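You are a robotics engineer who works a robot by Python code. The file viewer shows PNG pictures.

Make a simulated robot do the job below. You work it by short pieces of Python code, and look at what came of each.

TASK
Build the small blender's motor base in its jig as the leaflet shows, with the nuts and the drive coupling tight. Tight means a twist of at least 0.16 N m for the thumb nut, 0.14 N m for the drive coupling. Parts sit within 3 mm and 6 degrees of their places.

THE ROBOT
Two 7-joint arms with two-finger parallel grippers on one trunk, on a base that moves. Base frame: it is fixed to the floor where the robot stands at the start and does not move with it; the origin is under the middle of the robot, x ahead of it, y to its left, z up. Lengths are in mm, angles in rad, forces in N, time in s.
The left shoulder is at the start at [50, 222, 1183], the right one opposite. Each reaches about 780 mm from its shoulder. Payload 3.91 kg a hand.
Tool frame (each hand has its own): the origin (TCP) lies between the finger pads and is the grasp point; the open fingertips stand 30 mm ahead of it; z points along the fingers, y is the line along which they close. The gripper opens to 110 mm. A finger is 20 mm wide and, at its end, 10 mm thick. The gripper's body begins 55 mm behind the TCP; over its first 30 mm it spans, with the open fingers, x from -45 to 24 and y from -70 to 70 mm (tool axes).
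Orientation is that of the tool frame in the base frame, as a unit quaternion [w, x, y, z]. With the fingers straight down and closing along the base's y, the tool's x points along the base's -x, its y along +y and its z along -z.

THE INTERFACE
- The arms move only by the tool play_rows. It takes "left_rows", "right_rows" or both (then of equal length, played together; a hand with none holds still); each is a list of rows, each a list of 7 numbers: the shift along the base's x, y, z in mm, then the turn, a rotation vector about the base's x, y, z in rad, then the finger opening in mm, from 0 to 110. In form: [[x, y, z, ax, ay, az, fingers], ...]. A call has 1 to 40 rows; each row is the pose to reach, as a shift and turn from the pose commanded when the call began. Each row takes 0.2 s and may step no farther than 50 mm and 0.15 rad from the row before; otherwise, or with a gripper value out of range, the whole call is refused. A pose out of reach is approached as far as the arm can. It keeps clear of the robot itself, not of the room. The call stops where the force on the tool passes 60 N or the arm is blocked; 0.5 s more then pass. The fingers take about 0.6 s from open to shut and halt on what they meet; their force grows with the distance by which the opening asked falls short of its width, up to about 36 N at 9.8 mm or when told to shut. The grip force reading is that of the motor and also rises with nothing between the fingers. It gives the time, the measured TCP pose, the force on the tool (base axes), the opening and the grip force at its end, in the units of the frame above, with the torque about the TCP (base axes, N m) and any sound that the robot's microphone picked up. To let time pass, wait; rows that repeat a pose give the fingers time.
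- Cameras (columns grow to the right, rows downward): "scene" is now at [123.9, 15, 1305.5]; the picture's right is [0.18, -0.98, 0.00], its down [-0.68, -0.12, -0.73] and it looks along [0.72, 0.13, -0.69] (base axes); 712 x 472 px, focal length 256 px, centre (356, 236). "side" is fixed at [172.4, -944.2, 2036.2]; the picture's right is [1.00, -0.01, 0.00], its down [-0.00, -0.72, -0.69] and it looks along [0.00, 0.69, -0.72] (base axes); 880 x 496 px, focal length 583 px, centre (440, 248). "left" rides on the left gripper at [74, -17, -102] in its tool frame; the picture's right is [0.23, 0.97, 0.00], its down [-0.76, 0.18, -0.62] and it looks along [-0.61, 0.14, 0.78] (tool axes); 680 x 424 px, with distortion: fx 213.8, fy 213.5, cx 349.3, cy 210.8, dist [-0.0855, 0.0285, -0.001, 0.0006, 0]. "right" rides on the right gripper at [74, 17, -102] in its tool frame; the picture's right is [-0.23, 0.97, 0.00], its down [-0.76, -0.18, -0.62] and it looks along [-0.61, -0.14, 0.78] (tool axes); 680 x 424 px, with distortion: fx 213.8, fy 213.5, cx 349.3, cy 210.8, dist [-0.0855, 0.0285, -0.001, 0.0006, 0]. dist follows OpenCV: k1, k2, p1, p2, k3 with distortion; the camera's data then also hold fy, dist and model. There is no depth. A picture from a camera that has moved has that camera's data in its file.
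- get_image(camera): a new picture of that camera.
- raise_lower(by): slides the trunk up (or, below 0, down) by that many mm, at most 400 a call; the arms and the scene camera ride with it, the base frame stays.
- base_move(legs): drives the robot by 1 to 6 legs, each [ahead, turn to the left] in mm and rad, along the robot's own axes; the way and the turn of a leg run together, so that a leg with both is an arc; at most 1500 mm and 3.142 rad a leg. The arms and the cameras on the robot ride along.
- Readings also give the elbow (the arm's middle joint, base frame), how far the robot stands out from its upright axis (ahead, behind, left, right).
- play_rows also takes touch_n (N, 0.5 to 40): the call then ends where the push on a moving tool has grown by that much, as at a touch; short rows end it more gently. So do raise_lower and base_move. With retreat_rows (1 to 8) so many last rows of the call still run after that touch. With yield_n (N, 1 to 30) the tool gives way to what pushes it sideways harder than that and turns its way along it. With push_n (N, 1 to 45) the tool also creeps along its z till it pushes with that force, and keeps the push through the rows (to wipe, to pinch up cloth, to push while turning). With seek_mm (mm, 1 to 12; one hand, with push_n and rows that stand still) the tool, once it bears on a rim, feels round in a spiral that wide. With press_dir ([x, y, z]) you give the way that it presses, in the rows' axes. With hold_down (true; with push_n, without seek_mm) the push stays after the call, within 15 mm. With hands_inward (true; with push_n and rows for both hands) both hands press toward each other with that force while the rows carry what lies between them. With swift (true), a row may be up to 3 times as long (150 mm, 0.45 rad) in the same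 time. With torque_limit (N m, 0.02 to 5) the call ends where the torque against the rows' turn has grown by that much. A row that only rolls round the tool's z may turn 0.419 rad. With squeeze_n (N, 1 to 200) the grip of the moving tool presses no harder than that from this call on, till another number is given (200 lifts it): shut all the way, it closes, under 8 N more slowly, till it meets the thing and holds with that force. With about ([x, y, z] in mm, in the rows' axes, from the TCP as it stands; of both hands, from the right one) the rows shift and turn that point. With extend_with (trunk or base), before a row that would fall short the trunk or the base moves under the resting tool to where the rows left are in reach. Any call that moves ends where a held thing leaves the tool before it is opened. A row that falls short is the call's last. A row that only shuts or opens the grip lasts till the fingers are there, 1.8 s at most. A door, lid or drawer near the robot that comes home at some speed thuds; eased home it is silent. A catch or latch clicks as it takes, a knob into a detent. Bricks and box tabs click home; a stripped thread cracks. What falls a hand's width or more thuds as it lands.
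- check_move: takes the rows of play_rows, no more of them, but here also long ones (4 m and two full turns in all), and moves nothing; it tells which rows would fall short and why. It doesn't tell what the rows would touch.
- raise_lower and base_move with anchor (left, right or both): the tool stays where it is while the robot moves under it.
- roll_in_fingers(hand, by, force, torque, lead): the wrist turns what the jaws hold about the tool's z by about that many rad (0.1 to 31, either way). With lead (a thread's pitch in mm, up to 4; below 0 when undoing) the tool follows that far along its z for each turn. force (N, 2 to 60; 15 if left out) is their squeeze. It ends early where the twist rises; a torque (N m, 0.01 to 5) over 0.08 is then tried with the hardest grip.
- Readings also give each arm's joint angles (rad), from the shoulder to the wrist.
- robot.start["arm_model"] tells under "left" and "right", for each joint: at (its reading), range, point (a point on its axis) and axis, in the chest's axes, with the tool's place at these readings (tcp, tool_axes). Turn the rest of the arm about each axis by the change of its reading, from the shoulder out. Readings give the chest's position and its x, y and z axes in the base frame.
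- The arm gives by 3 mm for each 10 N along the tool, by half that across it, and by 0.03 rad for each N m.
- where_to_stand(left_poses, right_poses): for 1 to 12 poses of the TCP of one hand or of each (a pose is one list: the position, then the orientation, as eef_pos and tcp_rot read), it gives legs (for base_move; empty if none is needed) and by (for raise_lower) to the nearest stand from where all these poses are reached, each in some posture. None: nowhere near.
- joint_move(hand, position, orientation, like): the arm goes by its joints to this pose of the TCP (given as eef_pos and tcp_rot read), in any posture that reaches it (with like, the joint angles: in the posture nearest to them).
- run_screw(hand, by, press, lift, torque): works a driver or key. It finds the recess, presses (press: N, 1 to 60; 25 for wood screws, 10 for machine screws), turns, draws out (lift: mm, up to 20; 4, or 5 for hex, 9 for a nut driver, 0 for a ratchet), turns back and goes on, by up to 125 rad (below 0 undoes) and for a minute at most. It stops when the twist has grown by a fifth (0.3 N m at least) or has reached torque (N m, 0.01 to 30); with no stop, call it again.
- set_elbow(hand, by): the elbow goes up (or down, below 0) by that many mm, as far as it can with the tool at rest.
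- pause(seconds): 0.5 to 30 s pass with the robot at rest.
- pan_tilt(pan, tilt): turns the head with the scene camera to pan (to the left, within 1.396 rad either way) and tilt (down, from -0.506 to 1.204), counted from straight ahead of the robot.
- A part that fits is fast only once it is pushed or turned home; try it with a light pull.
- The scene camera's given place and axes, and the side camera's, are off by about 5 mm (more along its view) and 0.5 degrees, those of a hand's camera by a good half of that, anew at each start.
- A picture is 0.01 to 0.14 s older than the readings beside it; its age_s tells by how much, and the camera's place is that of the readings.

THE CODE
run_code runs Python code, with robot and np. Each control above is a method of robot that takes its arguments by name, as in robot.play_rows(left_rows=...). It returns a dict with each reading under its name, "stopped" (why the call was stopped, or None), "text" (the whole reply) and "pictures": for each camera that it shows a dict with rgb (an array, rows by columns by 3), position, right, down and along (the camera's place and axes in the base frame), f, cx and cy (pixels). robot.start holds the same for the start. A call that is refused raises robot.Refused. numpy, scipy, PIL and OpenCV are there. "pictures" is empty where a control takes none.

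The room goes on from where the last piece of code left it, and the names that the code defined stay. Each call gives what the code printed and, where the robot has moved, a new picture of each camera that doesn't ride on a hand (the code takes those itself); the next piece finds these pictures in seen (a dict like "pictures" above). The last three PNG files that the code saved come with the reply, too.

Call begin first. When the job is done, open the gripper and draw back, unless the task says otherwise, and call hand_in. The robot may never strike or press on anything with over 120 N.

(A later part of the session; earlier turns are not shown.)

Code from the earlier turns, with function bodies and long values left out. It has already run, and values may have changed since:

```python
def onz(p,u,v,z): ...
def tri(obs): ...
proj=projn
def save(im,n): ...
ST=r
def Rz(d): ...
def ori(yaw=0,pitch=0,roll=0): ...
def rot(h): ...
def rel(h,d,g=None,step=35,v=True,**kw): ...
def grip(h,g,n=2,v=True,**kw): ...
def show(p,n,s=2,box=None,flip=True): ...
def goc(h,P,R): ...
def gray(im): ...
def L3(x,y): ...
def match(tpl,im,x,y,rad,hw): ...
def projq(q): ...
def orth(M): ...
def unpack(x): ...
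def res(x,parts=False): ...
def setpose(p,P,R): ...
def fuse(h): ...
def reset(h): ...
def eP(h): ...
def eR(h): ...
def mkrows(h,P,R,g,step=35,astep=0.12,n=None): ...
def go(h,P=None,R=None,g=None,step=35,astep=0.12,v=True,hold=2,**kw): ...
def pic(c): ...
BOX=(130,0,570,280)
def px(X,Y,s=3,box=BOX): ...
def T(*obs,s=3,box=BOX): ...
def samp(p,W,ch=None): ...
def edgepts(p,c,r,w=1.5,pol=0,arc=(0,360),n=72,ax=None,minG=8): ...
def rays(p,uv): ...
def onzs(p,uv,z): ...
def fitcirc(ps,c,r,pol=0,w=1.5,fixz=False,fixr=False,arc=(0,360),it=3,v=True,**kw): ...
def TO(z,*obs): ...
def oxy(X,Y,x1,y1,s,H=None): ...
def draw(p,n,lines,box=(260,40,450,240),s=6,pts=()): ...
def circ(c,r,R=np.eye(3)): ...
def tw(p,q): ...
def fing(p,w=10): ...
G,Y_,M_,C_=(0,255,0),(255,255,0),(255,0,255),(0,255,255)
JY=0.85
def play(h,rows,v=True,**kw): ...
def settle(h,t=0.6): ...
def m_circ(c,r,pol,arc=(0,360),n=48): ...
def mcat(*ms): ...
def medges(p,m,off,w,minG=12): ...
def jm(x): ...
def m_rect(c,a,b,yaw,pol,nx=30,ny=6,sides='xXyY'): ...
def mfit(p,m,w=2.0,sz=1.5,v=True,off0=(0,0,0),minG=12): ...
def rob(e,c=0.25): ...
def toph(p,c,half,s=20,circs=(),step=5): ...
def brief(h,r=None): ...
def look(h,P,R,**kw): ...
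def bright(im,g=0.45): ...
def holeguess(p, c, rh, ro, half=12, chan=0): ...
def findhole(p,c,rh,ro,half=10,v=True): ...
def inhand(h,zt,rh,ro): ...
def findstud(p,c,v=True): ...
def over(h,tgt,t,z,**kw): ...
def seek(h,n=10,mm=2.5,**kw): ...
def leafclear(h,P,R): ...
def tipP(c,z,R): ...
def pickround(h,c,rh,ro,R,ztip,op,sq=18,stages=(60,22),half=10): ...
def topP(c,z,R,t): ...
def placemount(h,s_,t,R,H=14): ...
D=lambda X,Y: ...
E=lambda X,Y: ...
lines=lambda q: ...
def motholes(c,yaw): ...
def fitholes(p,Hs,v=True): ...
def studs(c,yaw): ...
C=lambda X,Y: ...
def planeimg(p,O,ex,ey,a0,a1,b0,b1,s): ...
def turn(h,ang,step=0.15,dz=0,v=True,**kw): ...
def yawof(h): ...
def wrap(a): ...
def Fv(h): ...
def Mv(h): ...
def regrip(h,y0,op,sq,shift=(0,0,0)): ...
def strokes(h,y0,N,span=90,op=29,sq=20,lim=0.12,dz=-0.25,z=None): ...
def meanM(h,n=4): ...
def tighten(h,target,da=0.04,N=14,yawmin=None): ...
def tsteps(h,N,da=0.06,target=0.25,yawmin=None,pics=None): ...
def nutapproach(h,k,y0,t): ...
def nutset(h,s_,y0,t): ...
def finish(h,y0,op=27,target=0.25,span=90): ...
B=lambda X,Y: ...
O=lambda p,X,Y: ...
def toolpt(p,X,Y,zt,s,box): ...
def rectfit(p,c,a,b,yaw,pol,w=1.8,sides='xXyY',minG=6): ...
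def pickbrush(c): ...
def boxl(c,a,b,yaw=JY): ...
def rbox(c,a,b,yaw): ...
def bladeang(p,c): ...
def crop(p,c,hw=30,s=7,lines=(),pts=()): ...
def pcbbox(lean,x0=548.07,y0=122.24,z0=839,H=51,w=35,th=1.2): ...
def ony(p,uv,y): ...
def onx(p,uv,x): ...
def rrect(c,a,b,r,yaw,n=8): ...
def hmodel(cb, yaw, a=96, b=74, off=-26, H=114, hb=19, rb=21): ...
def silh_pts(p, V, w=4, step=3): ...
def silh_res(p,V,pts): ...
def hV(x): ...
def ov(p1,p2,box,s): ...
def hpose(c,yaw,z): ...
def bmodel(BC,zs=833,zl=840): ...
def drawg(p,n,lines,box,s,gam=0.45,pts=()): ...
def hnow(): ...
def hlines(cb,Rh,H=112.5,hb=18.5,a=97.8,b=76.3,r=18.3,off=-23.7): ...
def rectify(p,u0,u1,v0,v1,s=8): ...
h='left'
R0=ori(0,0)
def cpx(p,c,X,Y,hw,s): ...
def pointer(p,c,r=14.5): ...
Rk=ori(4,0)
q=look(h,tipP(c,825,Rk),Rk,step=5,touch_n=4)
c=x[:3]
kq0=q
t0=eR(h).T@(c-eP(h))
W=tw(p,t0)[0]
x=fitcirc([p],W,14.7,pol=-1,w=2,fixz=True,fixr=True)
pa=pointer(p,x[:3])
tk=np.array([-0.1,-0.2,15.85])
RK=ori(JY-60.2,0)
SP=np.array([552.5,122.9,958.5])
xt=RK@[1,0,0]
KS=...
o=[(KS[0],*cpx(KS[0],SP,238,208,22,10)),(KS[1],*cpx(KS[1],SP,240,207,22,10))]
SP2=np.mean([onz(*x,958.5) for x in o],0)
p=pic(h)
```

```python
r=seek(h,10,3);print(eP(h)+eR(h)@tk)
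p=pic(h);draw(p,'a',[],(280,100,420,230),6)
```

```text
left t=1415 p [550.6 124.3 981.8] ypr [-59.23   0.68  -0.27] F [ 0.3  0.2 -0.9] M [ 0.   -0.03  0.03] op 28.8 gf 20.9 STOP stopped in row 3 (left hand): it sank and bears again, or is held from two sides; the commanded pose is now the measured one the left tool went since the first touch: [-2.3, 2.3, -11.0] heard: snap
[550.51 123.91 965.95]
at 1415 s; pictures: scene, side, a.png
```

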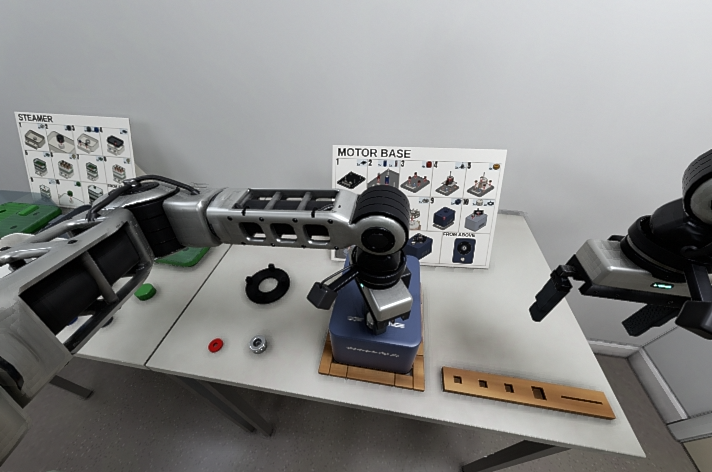

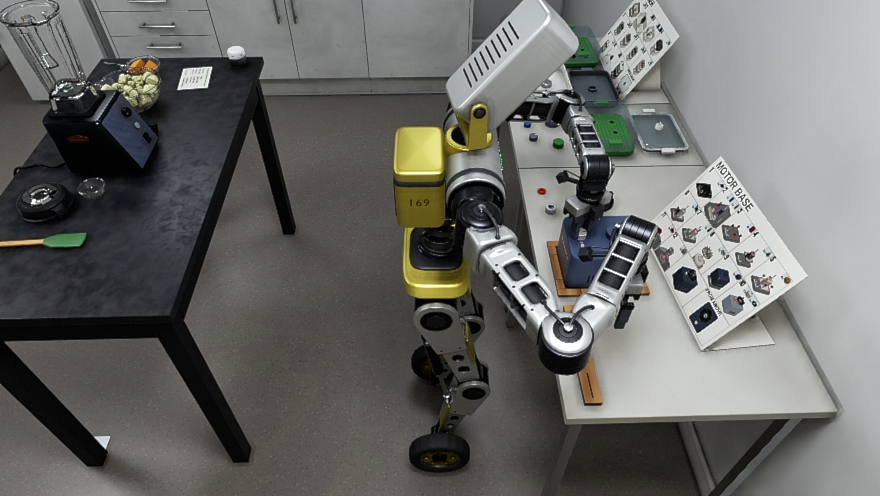

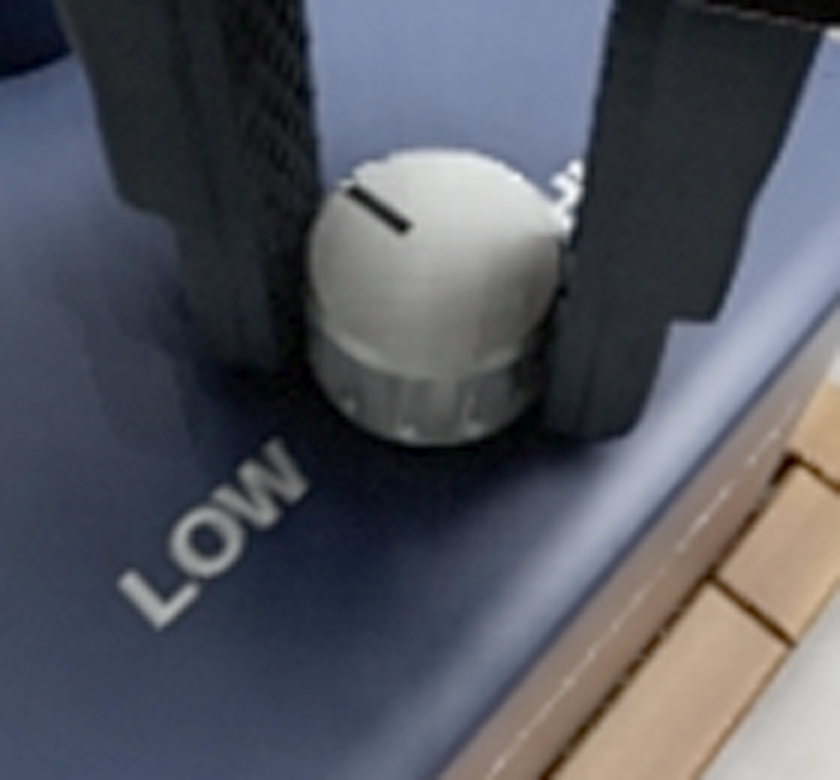

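```python
play(h,[[0,0,0,0,0,0,0]]*8,push_n=12,press_dir=[0,0,-1]);print(eP(h)+eR(h)@tk)
rel(h,[0,0,4],step=2);grip(h,50,3,squeeze_n=200);rel(h,[0,0,45],step=12,v=False)
p=look(h,[600,135,1040],ori(0,0),g=90)
KN=np.array([551,123,965.5]);x=fitcirc([p],KN,14.7,pol=-1,w=3,fixz=True);print(pointer(p,x[:3]))
xb=fitcirc([p],[641.8,124,966],22.6,w=2.5,fixz=True);print(np.degrees(np.arctan2(xb[1]-x[1],xb[0]-x[0])),np.linalg.norm(xb[:2]-x[:2]))
draw(p,'a',[(circ(x[:3],14.7),G),(circ(xb[:3],22.6),G),(np.array([x[:3],xb[:3]]),Y_)],(200,0,520,240),4)
```

```text
left t=1416 p [550.5 124.3 981.8] ypr [-59.33   0.98  -0.1 ] F [-1.7  3.  11.2] M [ 0.02 -0.02 -0.01] op 28.8 gf 20.5 
[550.49 123.86 965.95]
left t=1417 p [550.6 124.3 981.8] ypr [-59.33   0.88  -0.16] F [-0.7  0.1  2.1] M [ 0.   -0.09 -0.02] op 28.8 gf 20.6 
left t=1418 p [550.3 124.4 979.9] ypr [-59.33   0.88  -0.16] F [ 0.2  0.5 -0.3] M [ 0.03 -0.02  0.01] op 49.6 gf 0.1 
circ [551.73 122.44 965.5   14.95] n [72] mad 0.07
(np.float64(2.504103155727319), np.float64(2.1609601873213102), np.float64(8.733464615936487))
circ [641.9  123.94 966.    22.87] n [56] mad 0.19
0.9485350591057895 90.17972200112943
at 1422 s; pictures: scene, side, a.png
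```

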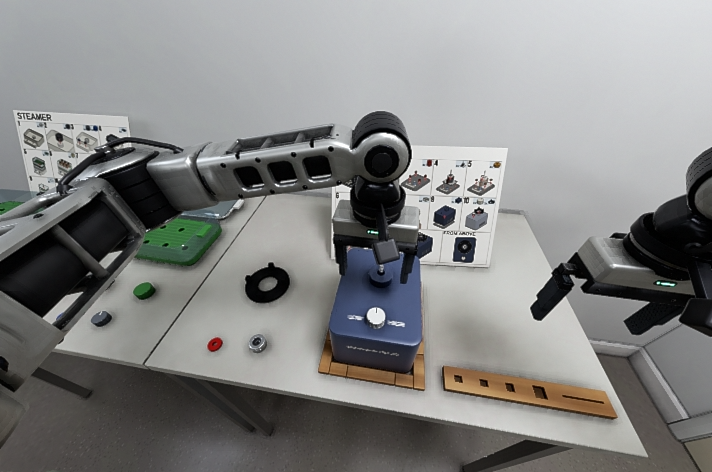

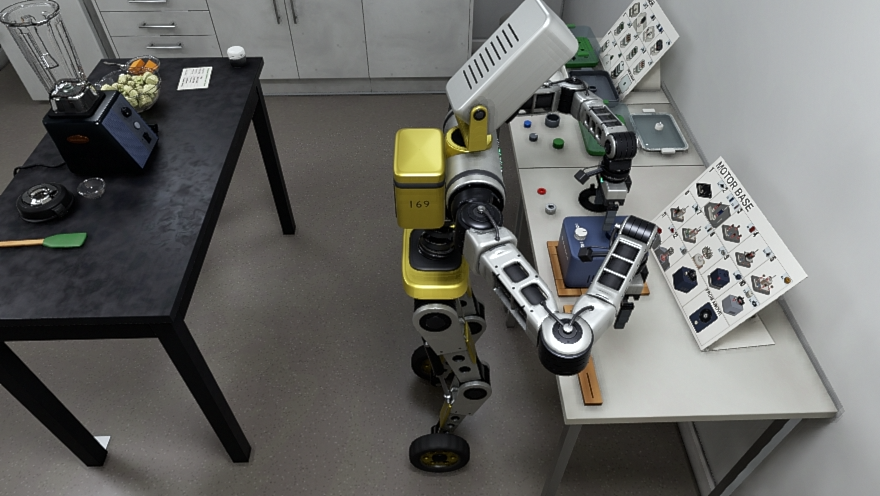

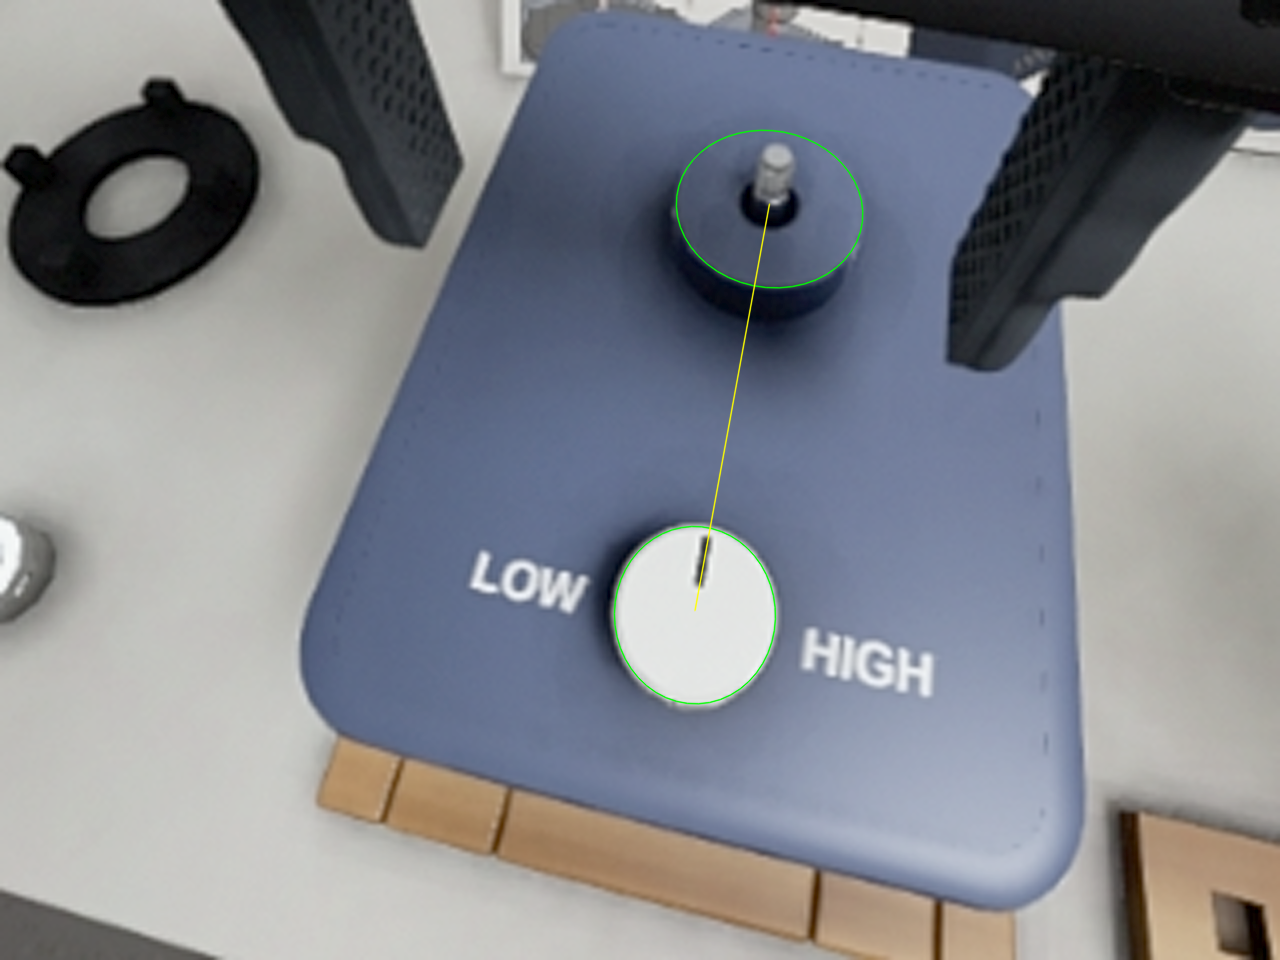

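```python
go(h,[600,330,1040],ori(0,0),g=110,v=False)
PC=np.array([672,401,826.])
PVs=[look(h,[690,405,950],R0),look(h,[740,415,925],R0),look(h,[650,410,905],ori(0,20))]
for q,n in zip(PVs,'abc'):
    u,v=np.round(proj(q,PC)[0]).astype(int);q['bx']=(u-85,max(0,v-75),u+85,v+75);drawg(q,n,[],q['bx'],6,0.4);print(q['bx'])
```

```text
(np.int64(263), np.int64(38), np.int64(433), np.int64(188))
(np.int64(266), 0, np.int64(436), np.int64(130))
(np.int64(255), np.int64(62), np.int64(425), np.int64(212))
at 1429 s; pictures: scene, side, a.png, b.png, c.png
```

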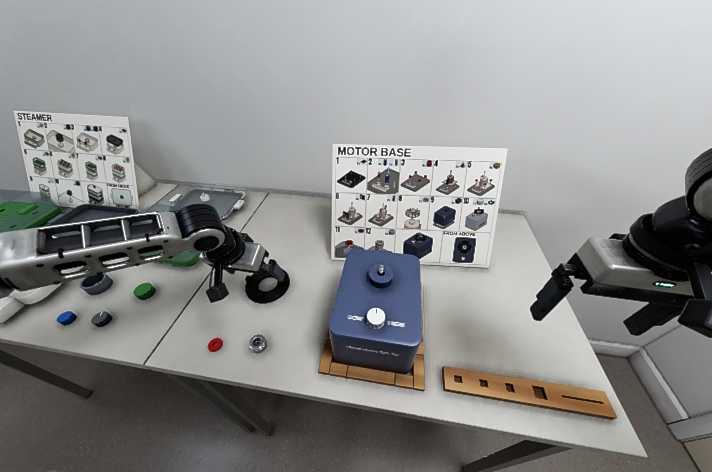

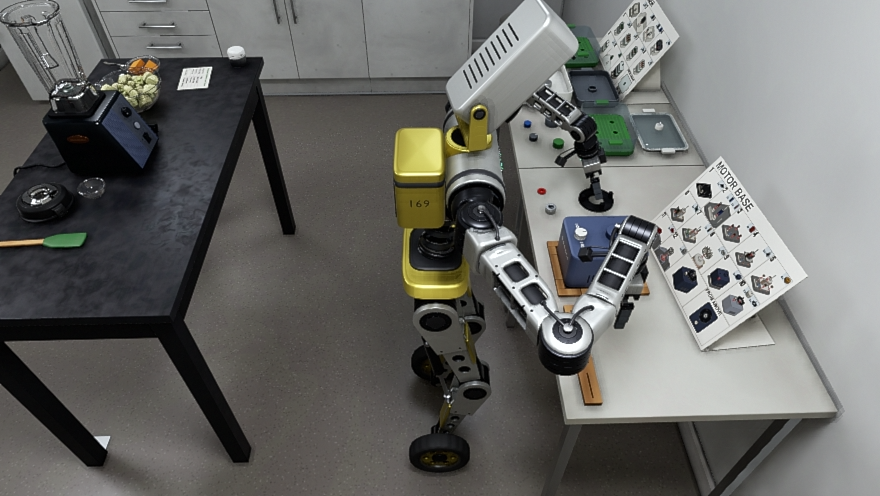

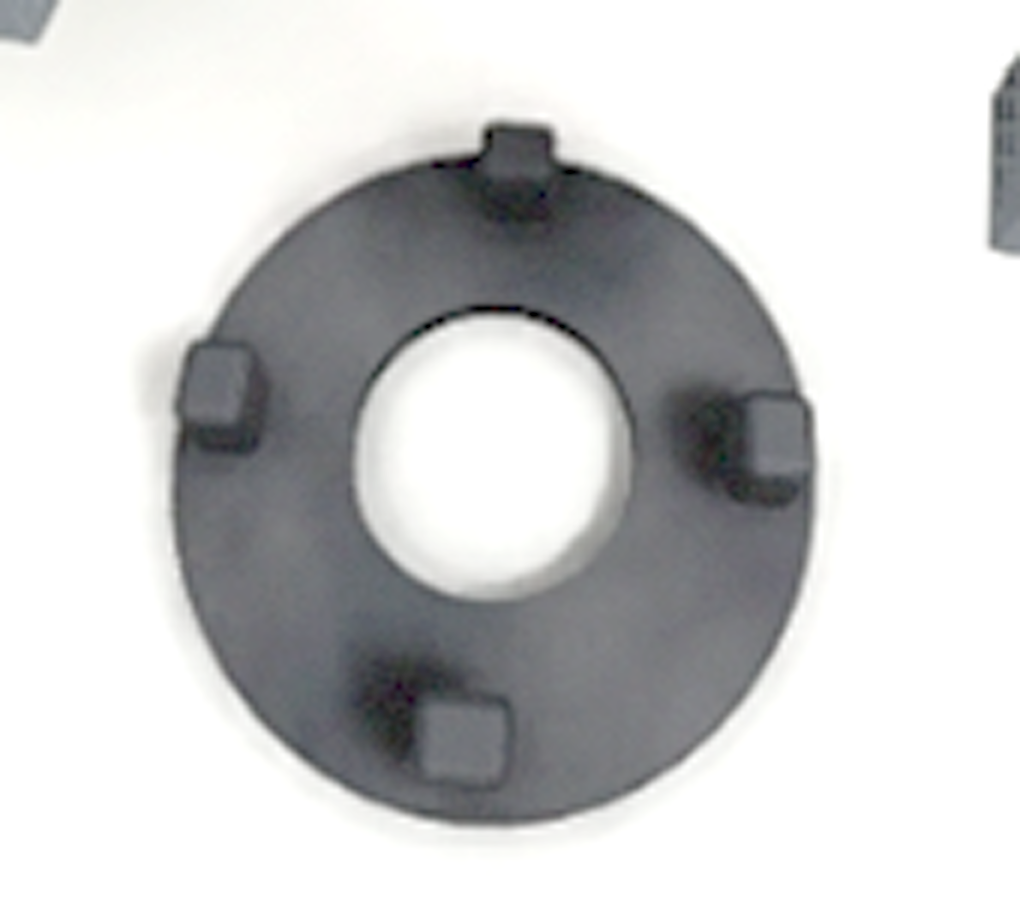

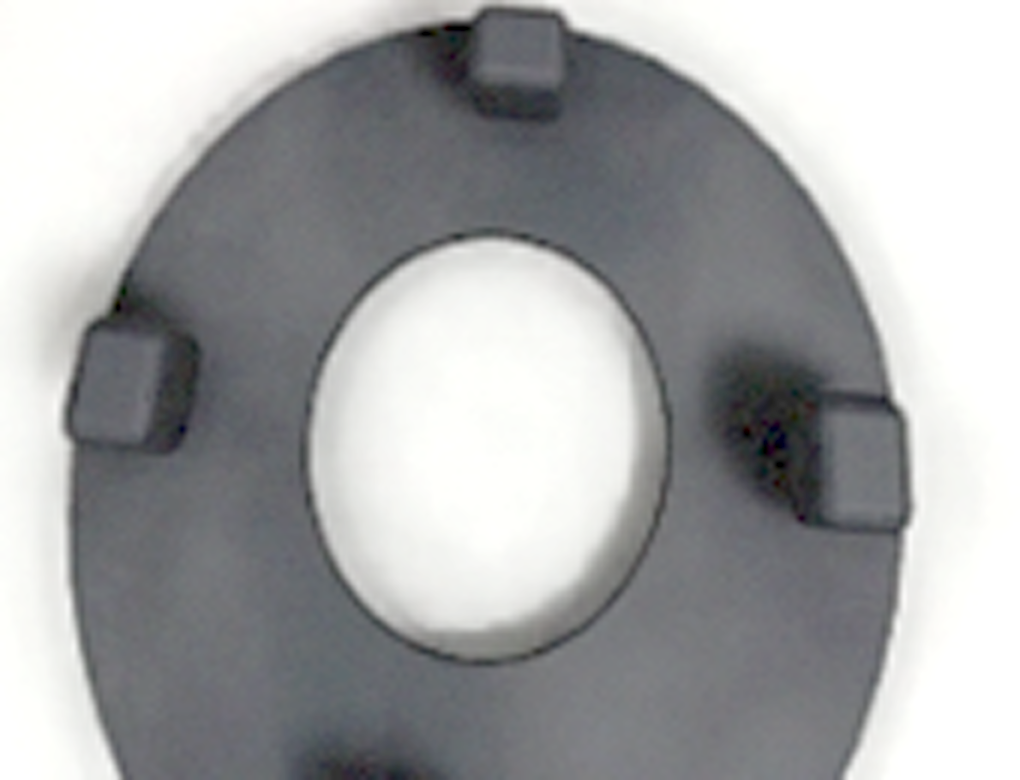

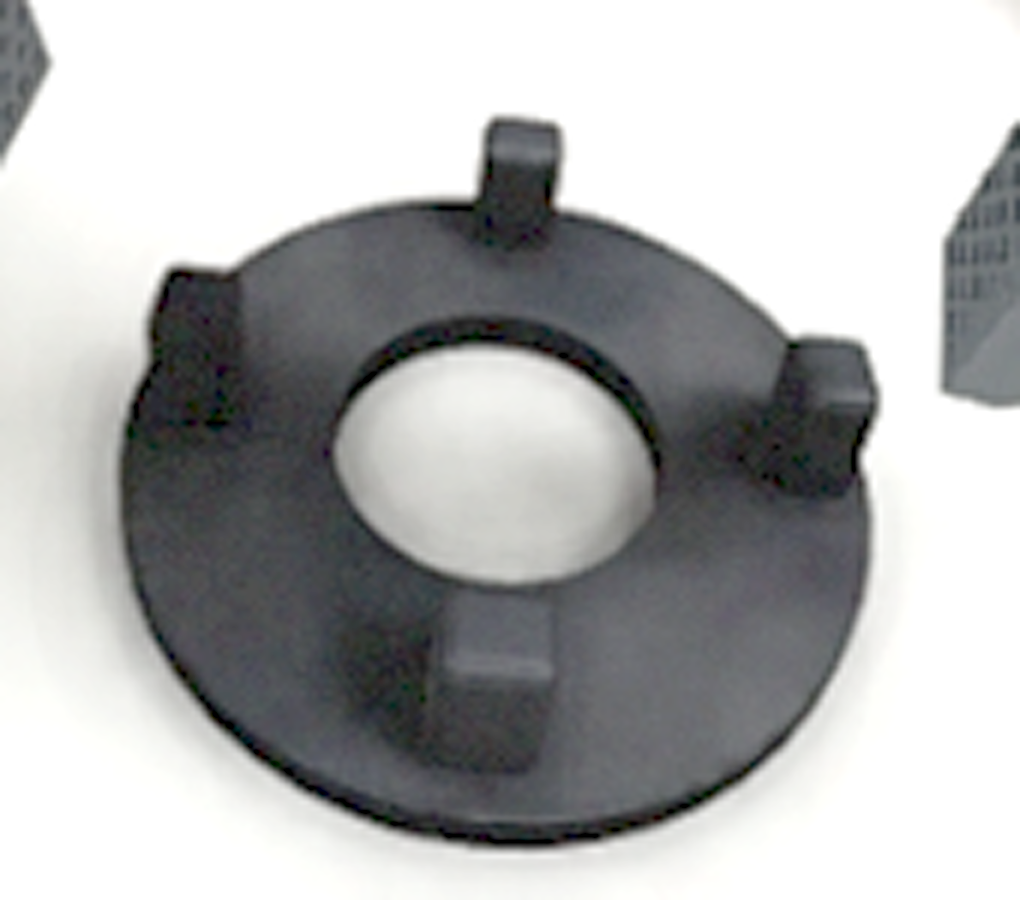

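```python
def PP(i,X,Y): q=PVs[i];return (q,*px(X,Y,6,q['bx']))
L=[tri([PP(0,518,150),PP(1,520,45),PP(2,524,138)]),tri([PP(0,216,381),PP(1,115,382),PP(2,196,298)]),tri([PP(0,466,740),PP(2,498,630)]),tri([PP(0,778,433),PP(1,862,463),PP(2,832,368)])]
for l in L: print(l)
Lc=np.array([l[0] for l in L]);c=Lc.mean(0);print(c,np.linalg.norm(Lc-c,axis=1),np.degrees(np.arctan2(*(Lc-c)[:,1::-1].T)))
xi=fitcirc(PVs[:2],[*c[:2],826],23.5,pol=-1,w=2,arc=(90,270),fixz=True);xo=fitcirc(PVs[:2],[*c[:2],826],54,pol=1,w=2,fixz=True)
def padlines(c,yaw,zt=826,zl=846,rl=44,a=5,b=6.5):
    Ls=[(circ([c[0],c[1],zt],54),G),(circ([c[0],c[1],zt],23.6),G)]
    for k in range(4):
        for z,col in ((zl,Y_),(zt,M_)): Ls.append((rbox(np.array([c[0],c[1],z])+Rz(yaw+90*k)@[rl,0,0],a,b,yaw+90*k),col))
    return Ls
PY=np.mean((np.degrees(np.arctan2(*(Lc-c)[:,1::-1].T))+45)%90-45);print(PY)
for q,n in zip(PVs,'abc'): drawg(q,n,padlines(xo,PY,zl=c[2],rl=np.linalg.norm(Lc-c,axis=1).mean()),q['bx'],6,0.4)
```

```text
(array([715.93, 409.09, 848.32]), array([0.63, 0.47, 0.7 ]))
(array([666.24, 446.45, 848.43]), array([0.36, 0.71, 0.85]))
(array([628.31, 396.74, 849.58]), array([0.23, 0.23]))
(array([678.25, 359.94, 848.43]), array([0.51, 0.29, 0.56]))
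[672.18 403.05 848.69] [44.16 43.8  44.33 43.54] [   7.85   97.8  -171.81  -81.98]
circ [672.52 403.5  826.    23.1 ] n [65, 72] mad 0.20
circ [672.6  403.75 826.    54.21] n [66, 43] mad 0.11
7.964335545920614
at 1429 s; pictures: a.png, b.png, c.png
```

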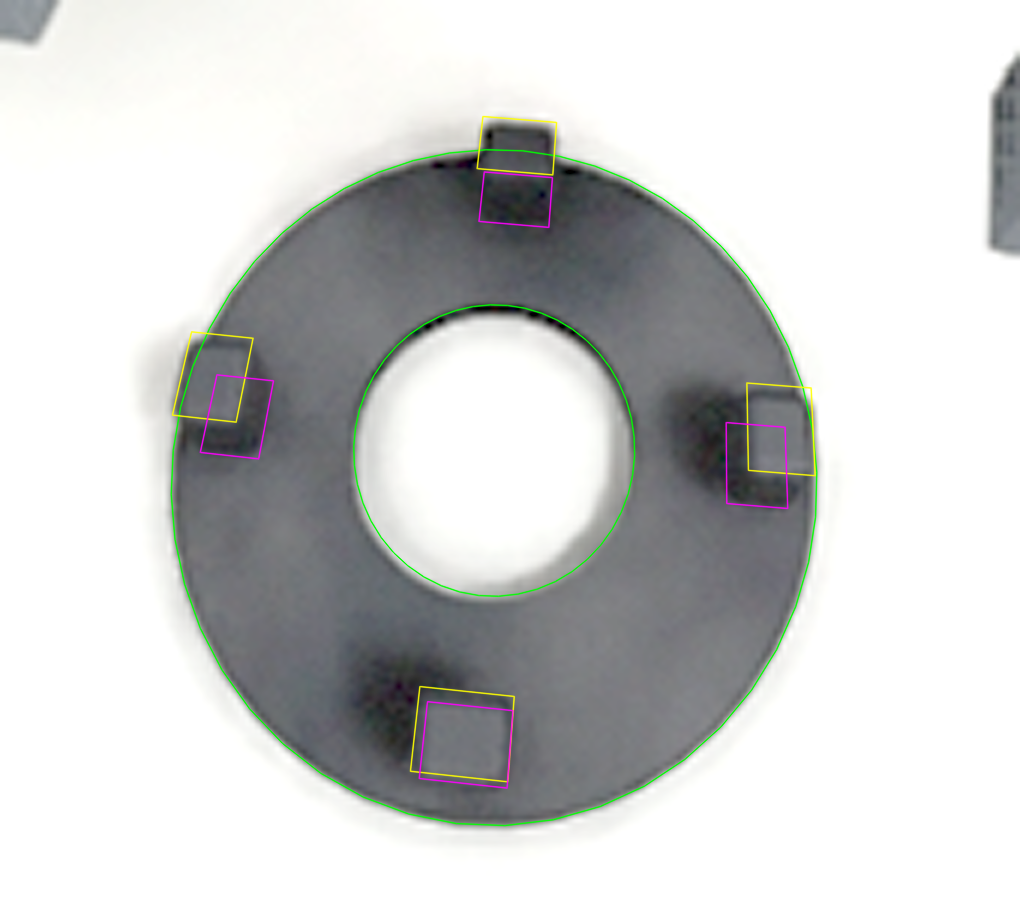

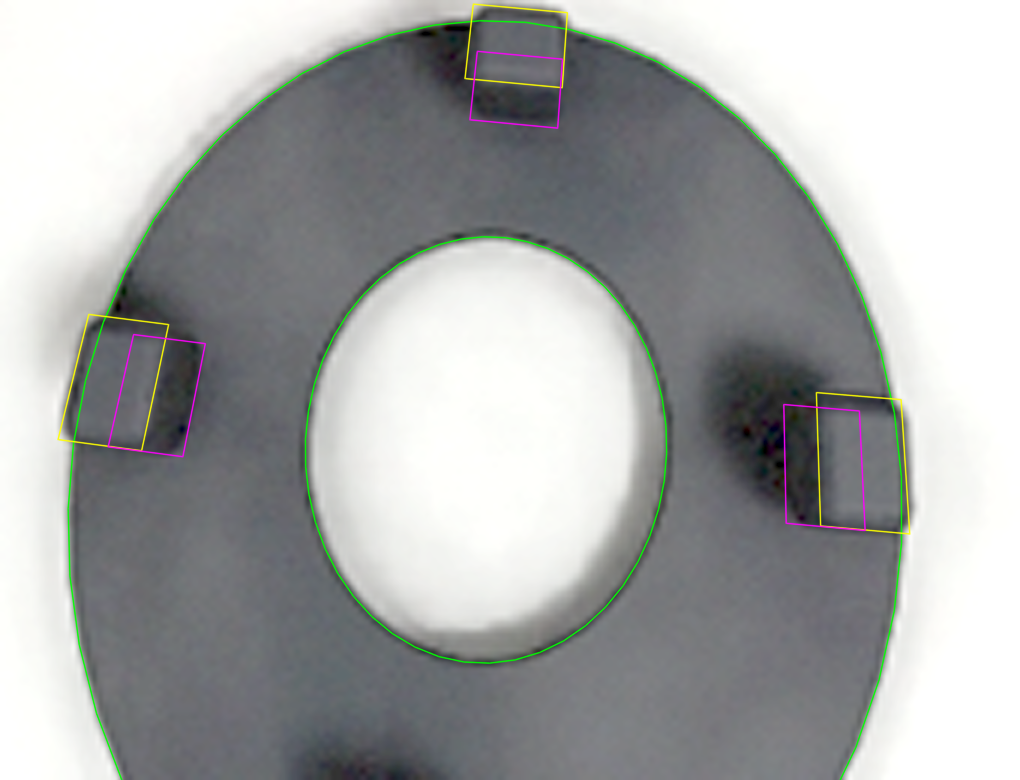

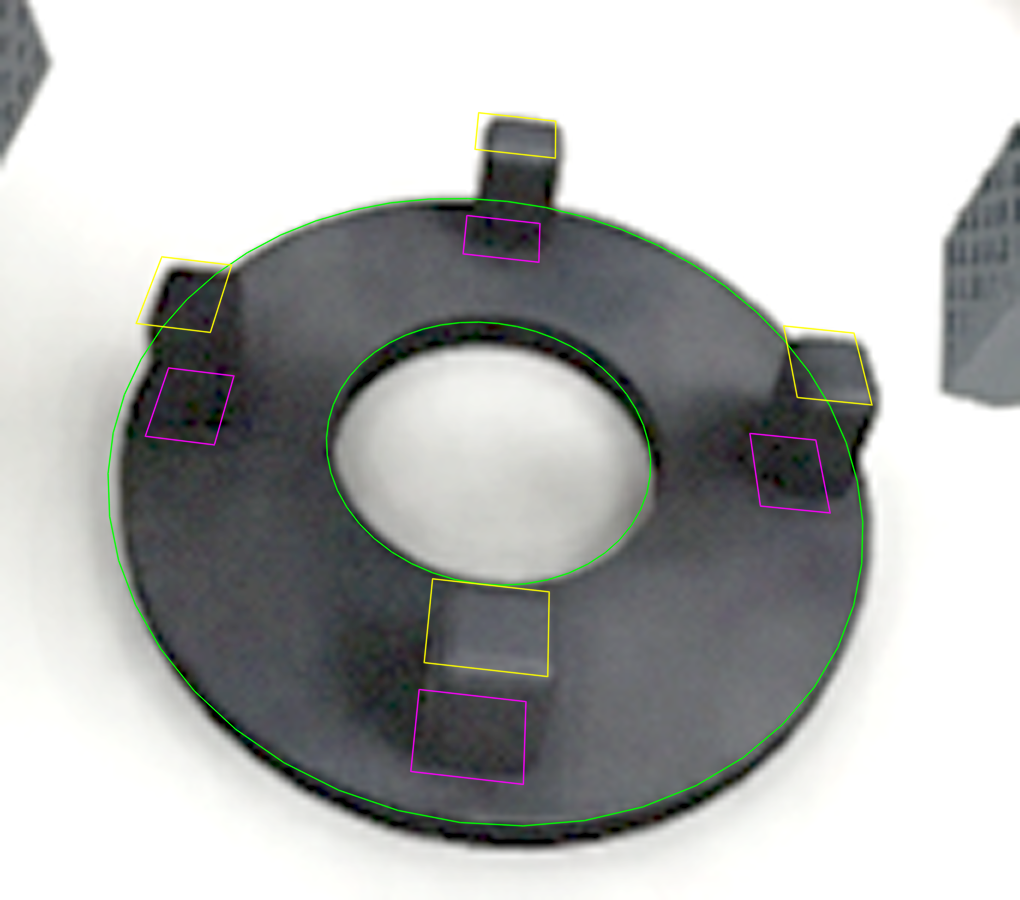

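```python
c=np.array([672.4,403.3,827.]);Rp=ori(8,0)
q=look(h,tipP(c,862,Rp),Rp,step=15);x=fitcirc([q],c,54,pol=1,w=2.5,fixz=True,arc=(-50,60));x=fitcirc([q],c,23.4,pol=-1,w=2.5,fixz=True,fixr=True,arc=(95,275));c=x[:3]
q=look(h,tipP(c,831.5,Rp),Rp,step=4,touch_n=3);x=fitcirc([q],c,23.4,pol=-1,w=2.5,fixz=True,fixr=True,arc=(95,275));c=x[:3];print(q['R'].T@(c-q['tcp']))
assert not ST['stopped']
pq0=q
grip(h,0,2,squeeze_n=18);t0=eR(h).T@(c-eP(h));rel(h,[0,0,60],step=10,v=False);settle(h);p=pic(h);brief(h)
W=tw(p,t0)[0];x=fitcirc([p],W,23.4,pol=-1,w=2,fixz=True,fixr=True,arc=(95,275));tp=p['R'].T@(x[:3]-p['tcp']);print(t0,tp)
drawg(p,'a',padlines(x,8,x[2],x[2]+21),(240,60,460,250),5,0.4)
```

```text
circ [672.21 402.99 827.    53.93] n [63] mad 0.09
circ [671.98 402.71 827.    23.4 ] n [67] mad 0.11
circ [671.7  402.97 827.    23.4 ] n [62] mad 0.10
[-0.46  0.2  34.2 ]
left t=1434 p [670.5 402.8 860.9] ypr [7.8  0.01 0.11] F [ 0.6  0.  -0.8] M [-0.04 -0.02  0.03] op 99.4 gf 16.8 
left t=1437 p [671.6 402.4 920.8] ypr [7.8  0.01 0.11] F [-0.7  0.  -0.9] M [ 0.   -0.02 -0.01] op 99.4 gf 17.1 
circ [671.74 402.55 886.73  23.4 ] n [66] mad 0.11
[-0.46  0.2  34.2 ] [-0.34 -0.05 34.2 ]
at 1437 s; pictures: scene, side, a.png
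```

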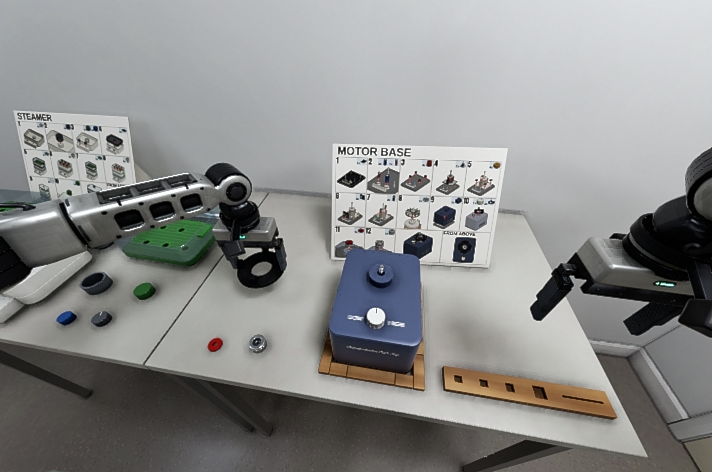

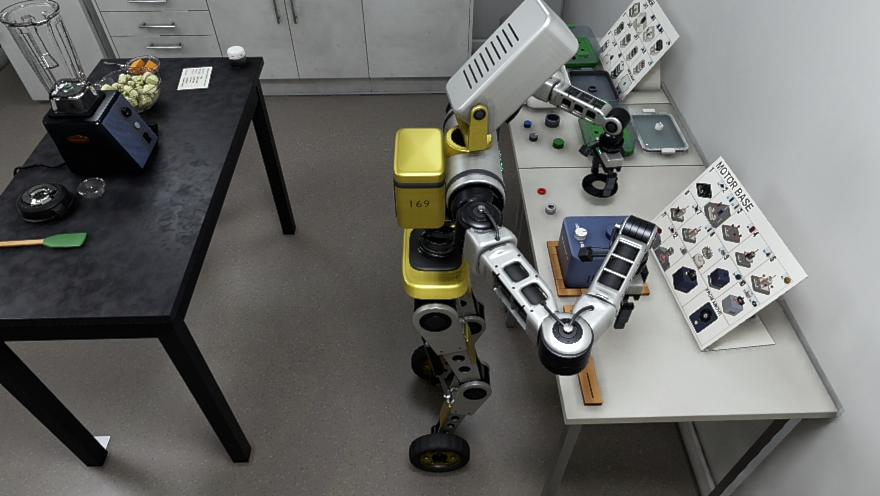

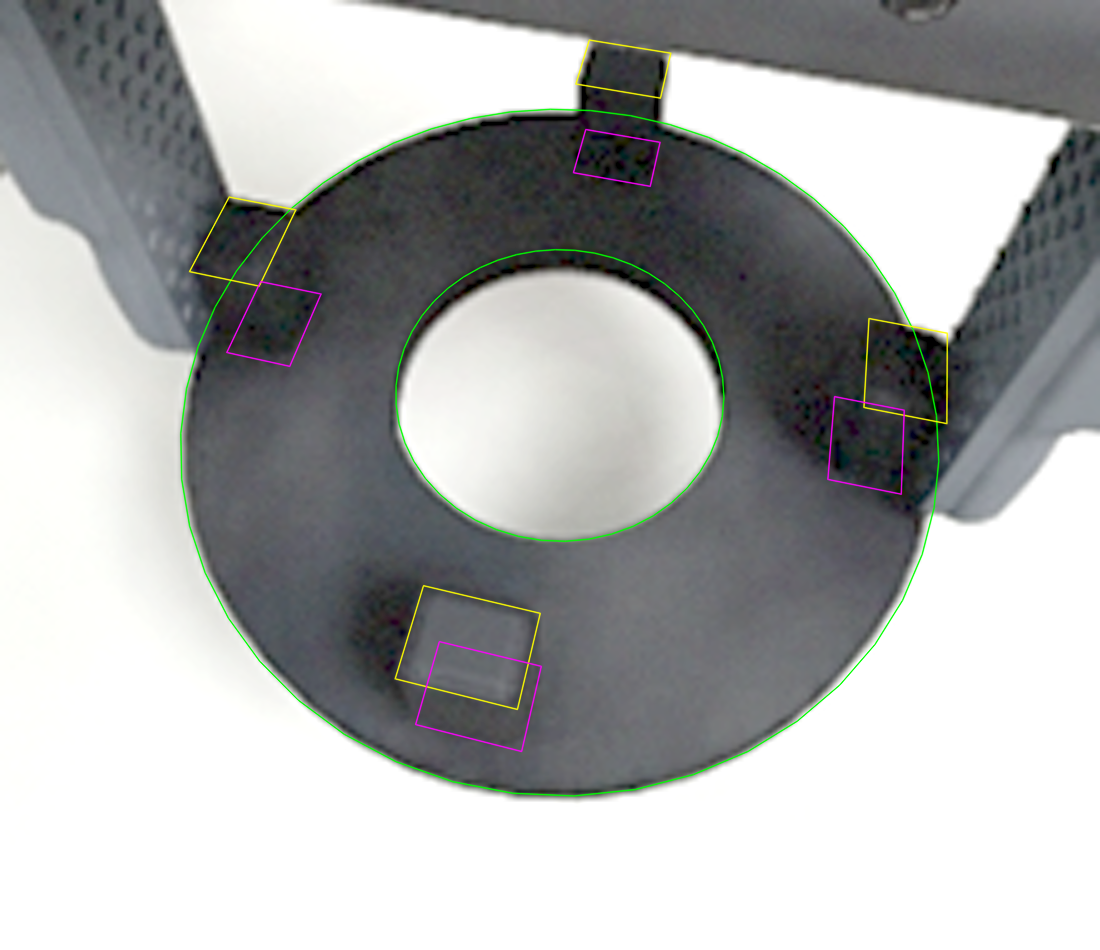

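```python
RPd=ori(JY-45-0.2,0);BT=np.array([641.9,124.0,966])
go(h,[660,380,1060],Rp,v=False);go(h,topP([645,250],1025,RPd,tp),RPd,v=False);go(h,topP(BT,1020,RPd,tp),RPd,step=20,v=False)
p=look(h,topP(BT,976,RPd,tp),RPd,step=8,touch_n=3);brief(h)
W=tw(p,tp)[0];xh=fitcirc([p],BT,7.3,pol=1,w=2.5,fixz=True,arc=(60,210));print(W)
drawg(p,'a',[(circ(W,23.4),G),(circ(BT,22.7),Y_),(circ(BT,7.3),Y_),(circ([*BT[:2],985],3),C_)],(290,110,410,230),9,0.5)
```

```text
left t=1445 p [ 642.   123.8 1011.1] ypr [-44.16  -0.04   0.11] F [0.6 0.  0. ] M [0.   0.01 0.01] op 99.4 gf 17.1 
circ [641.34 123.39 966.     7.03] n [68] mad 0.10
[642.14 123.73 976.51]
at 1445 s; pictures: scene, side, a.png
```

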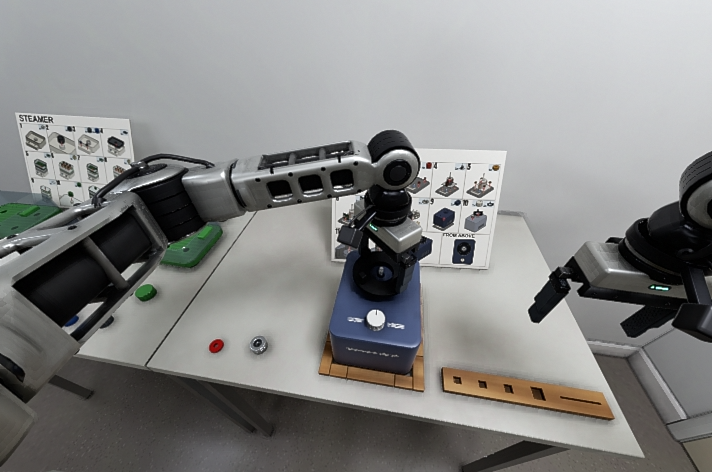

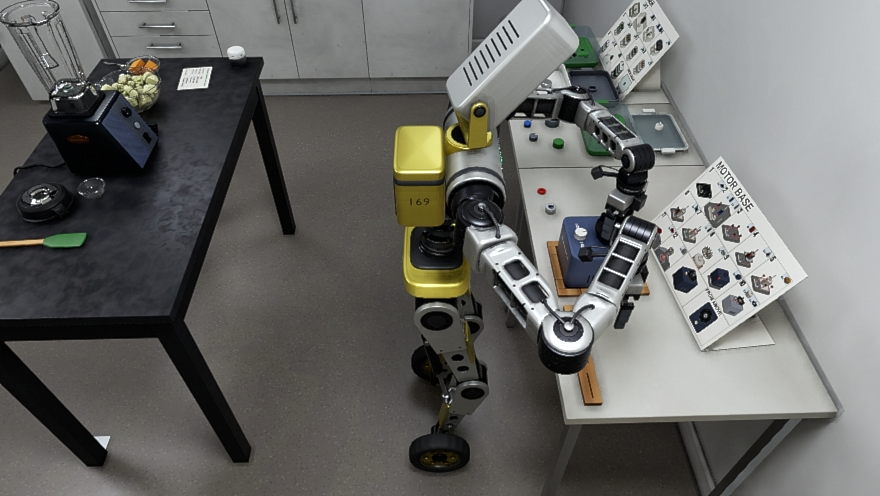

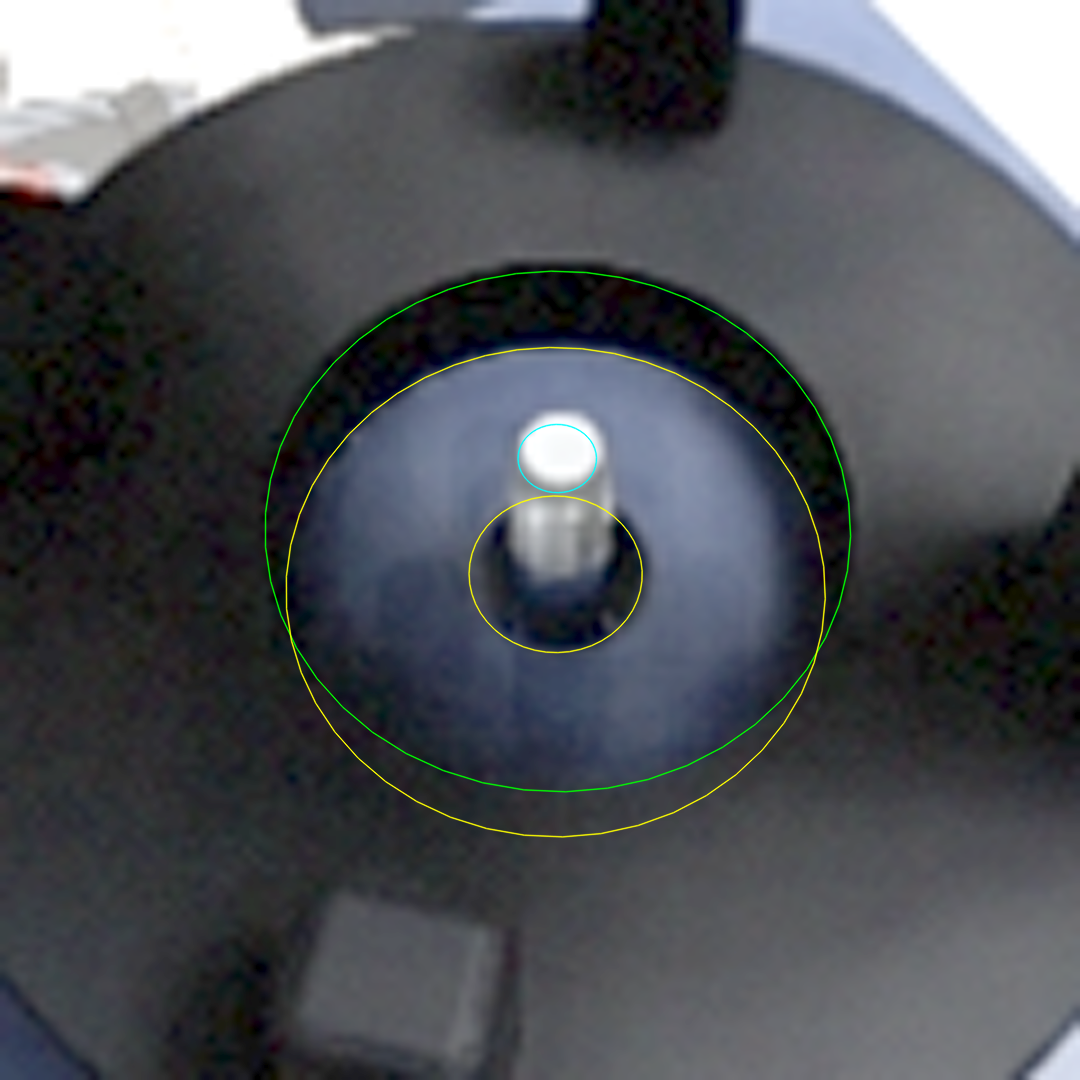

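```python
rel(h,[-0.8,-0.3,-1],v=False)
rel(h,[0,0,-26],step=1.3,touch_n=3);print(eP(h)+eR(h)@tp)
p=pic(h);drawg(p,'a',[],(260,80,440,240),6,0.5)
```

```text
left t=1450 p [640.1 121.7 988.8] ypr [-44.16  -0.04   0.11] F [ 0.2 -0.5  0.1] M [ 0.07 -0.04  0.03] op 99.4 gf 16.5 STOP stopped in row 18 (left hand): the force on the tool changed by as much as was asked; the commanded pose now lies on the row's line, as far 
[640.33 121.49 954.6 ]
at 1450 s; pictures: scene, side, a.png
```

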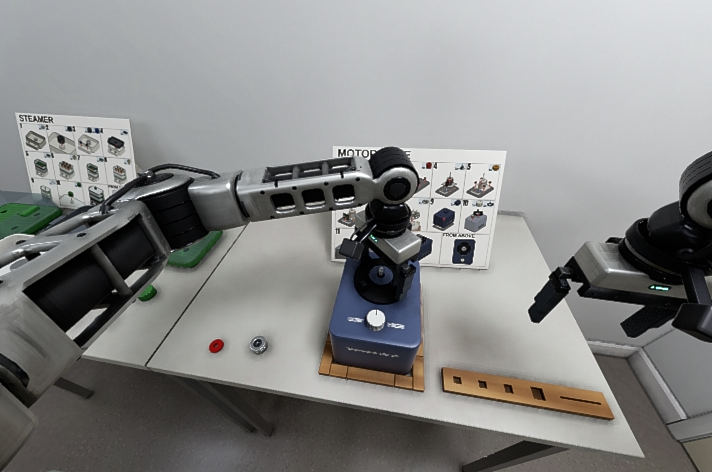

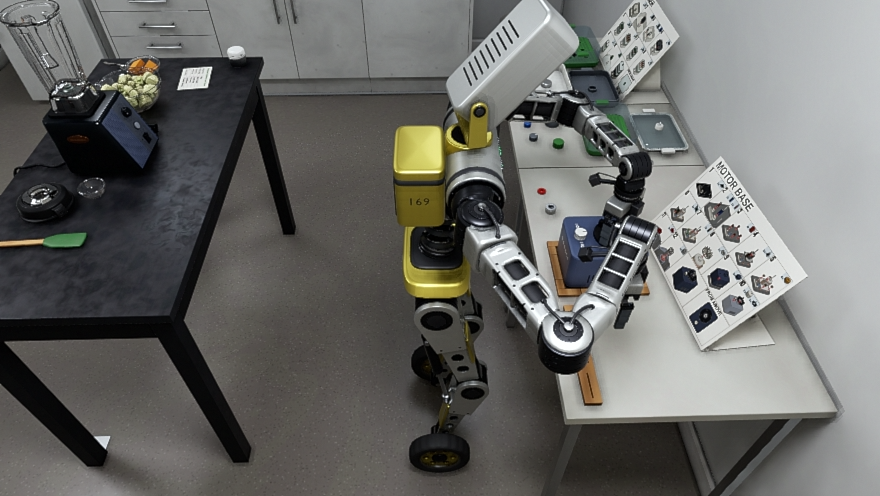

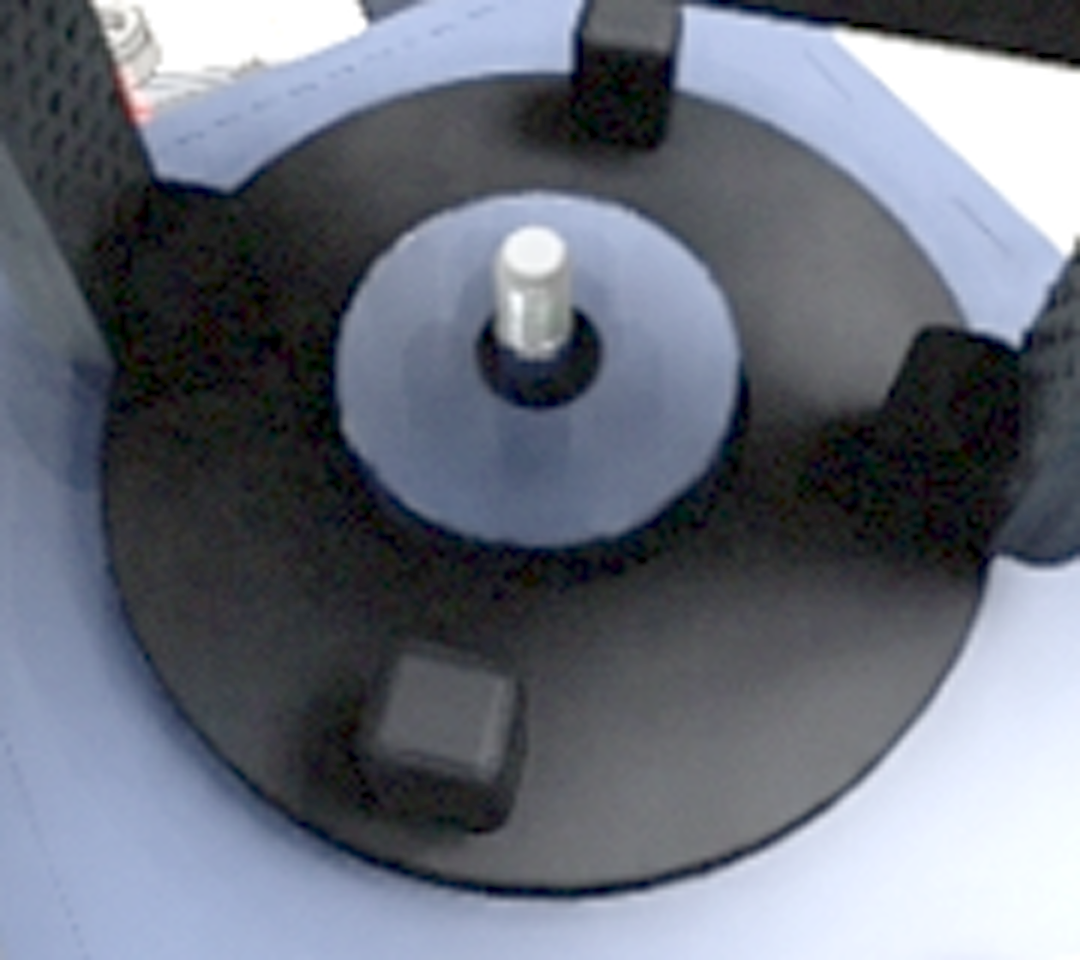

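```python
play(h,[[0,0,0,0,0,0,0]]*10,push_n=12,press_dir=[0,0,-1]);print(eP(h)+eR(h)@tp)
rel(h,[0,0,4],step=2);grip(h,110,3,squeeze_n=200);rel(h,[0,0,45],step=8,touch_n=4)
p=look(h,[660,135,1065],ori(0,0))
xb=fitcirc([p],[641.8,124,966],22.7,pol=-1,w=2.5,fixz=True)
drawg(p,'a',padlines(xb,JY+45,953.5,975)[0:1]+padlines(xb,JY+45,953.5,975)[2::2],(250,30,450,210),6,0.5)
```

```text
left t=1452 p [640.1 121.7 988.8] ypr [-44.16   0.06   0.15] F [-0.7  1.8 11.7] M [0.12 0.07 0.  ] op 99.4 gf 16.7 
[640.39 121.47 954.6 ]
left t=1452 p [640.1 121.7 988.8] ypr [-44.16   0.06   0.15] F [-0.2  0.4  3.6] M [ 0.06 -0.07  0.02] op 99.4 gf 17.0 
left t=1454 p [640.1 121.7 989. ] ypr [-44.16  -0.04   0.11] F [-0.5 -0.6 -0.5] M [-0.03 -0.02  0.  ] op 110.0 gf 0.1 
left t=1456 p [ 639.4  124.  1032.8] ypr [-44.16  -0.04   0.11] F [-0.5 -0.9  0.1] M [ 0.    0.01 -0.01] op 110.0 gf 0.0 
circ [641.1  124.29 966.    22.71] n [72] mad 0.10
at 1459 s; pictures: scene, side, a.png
```

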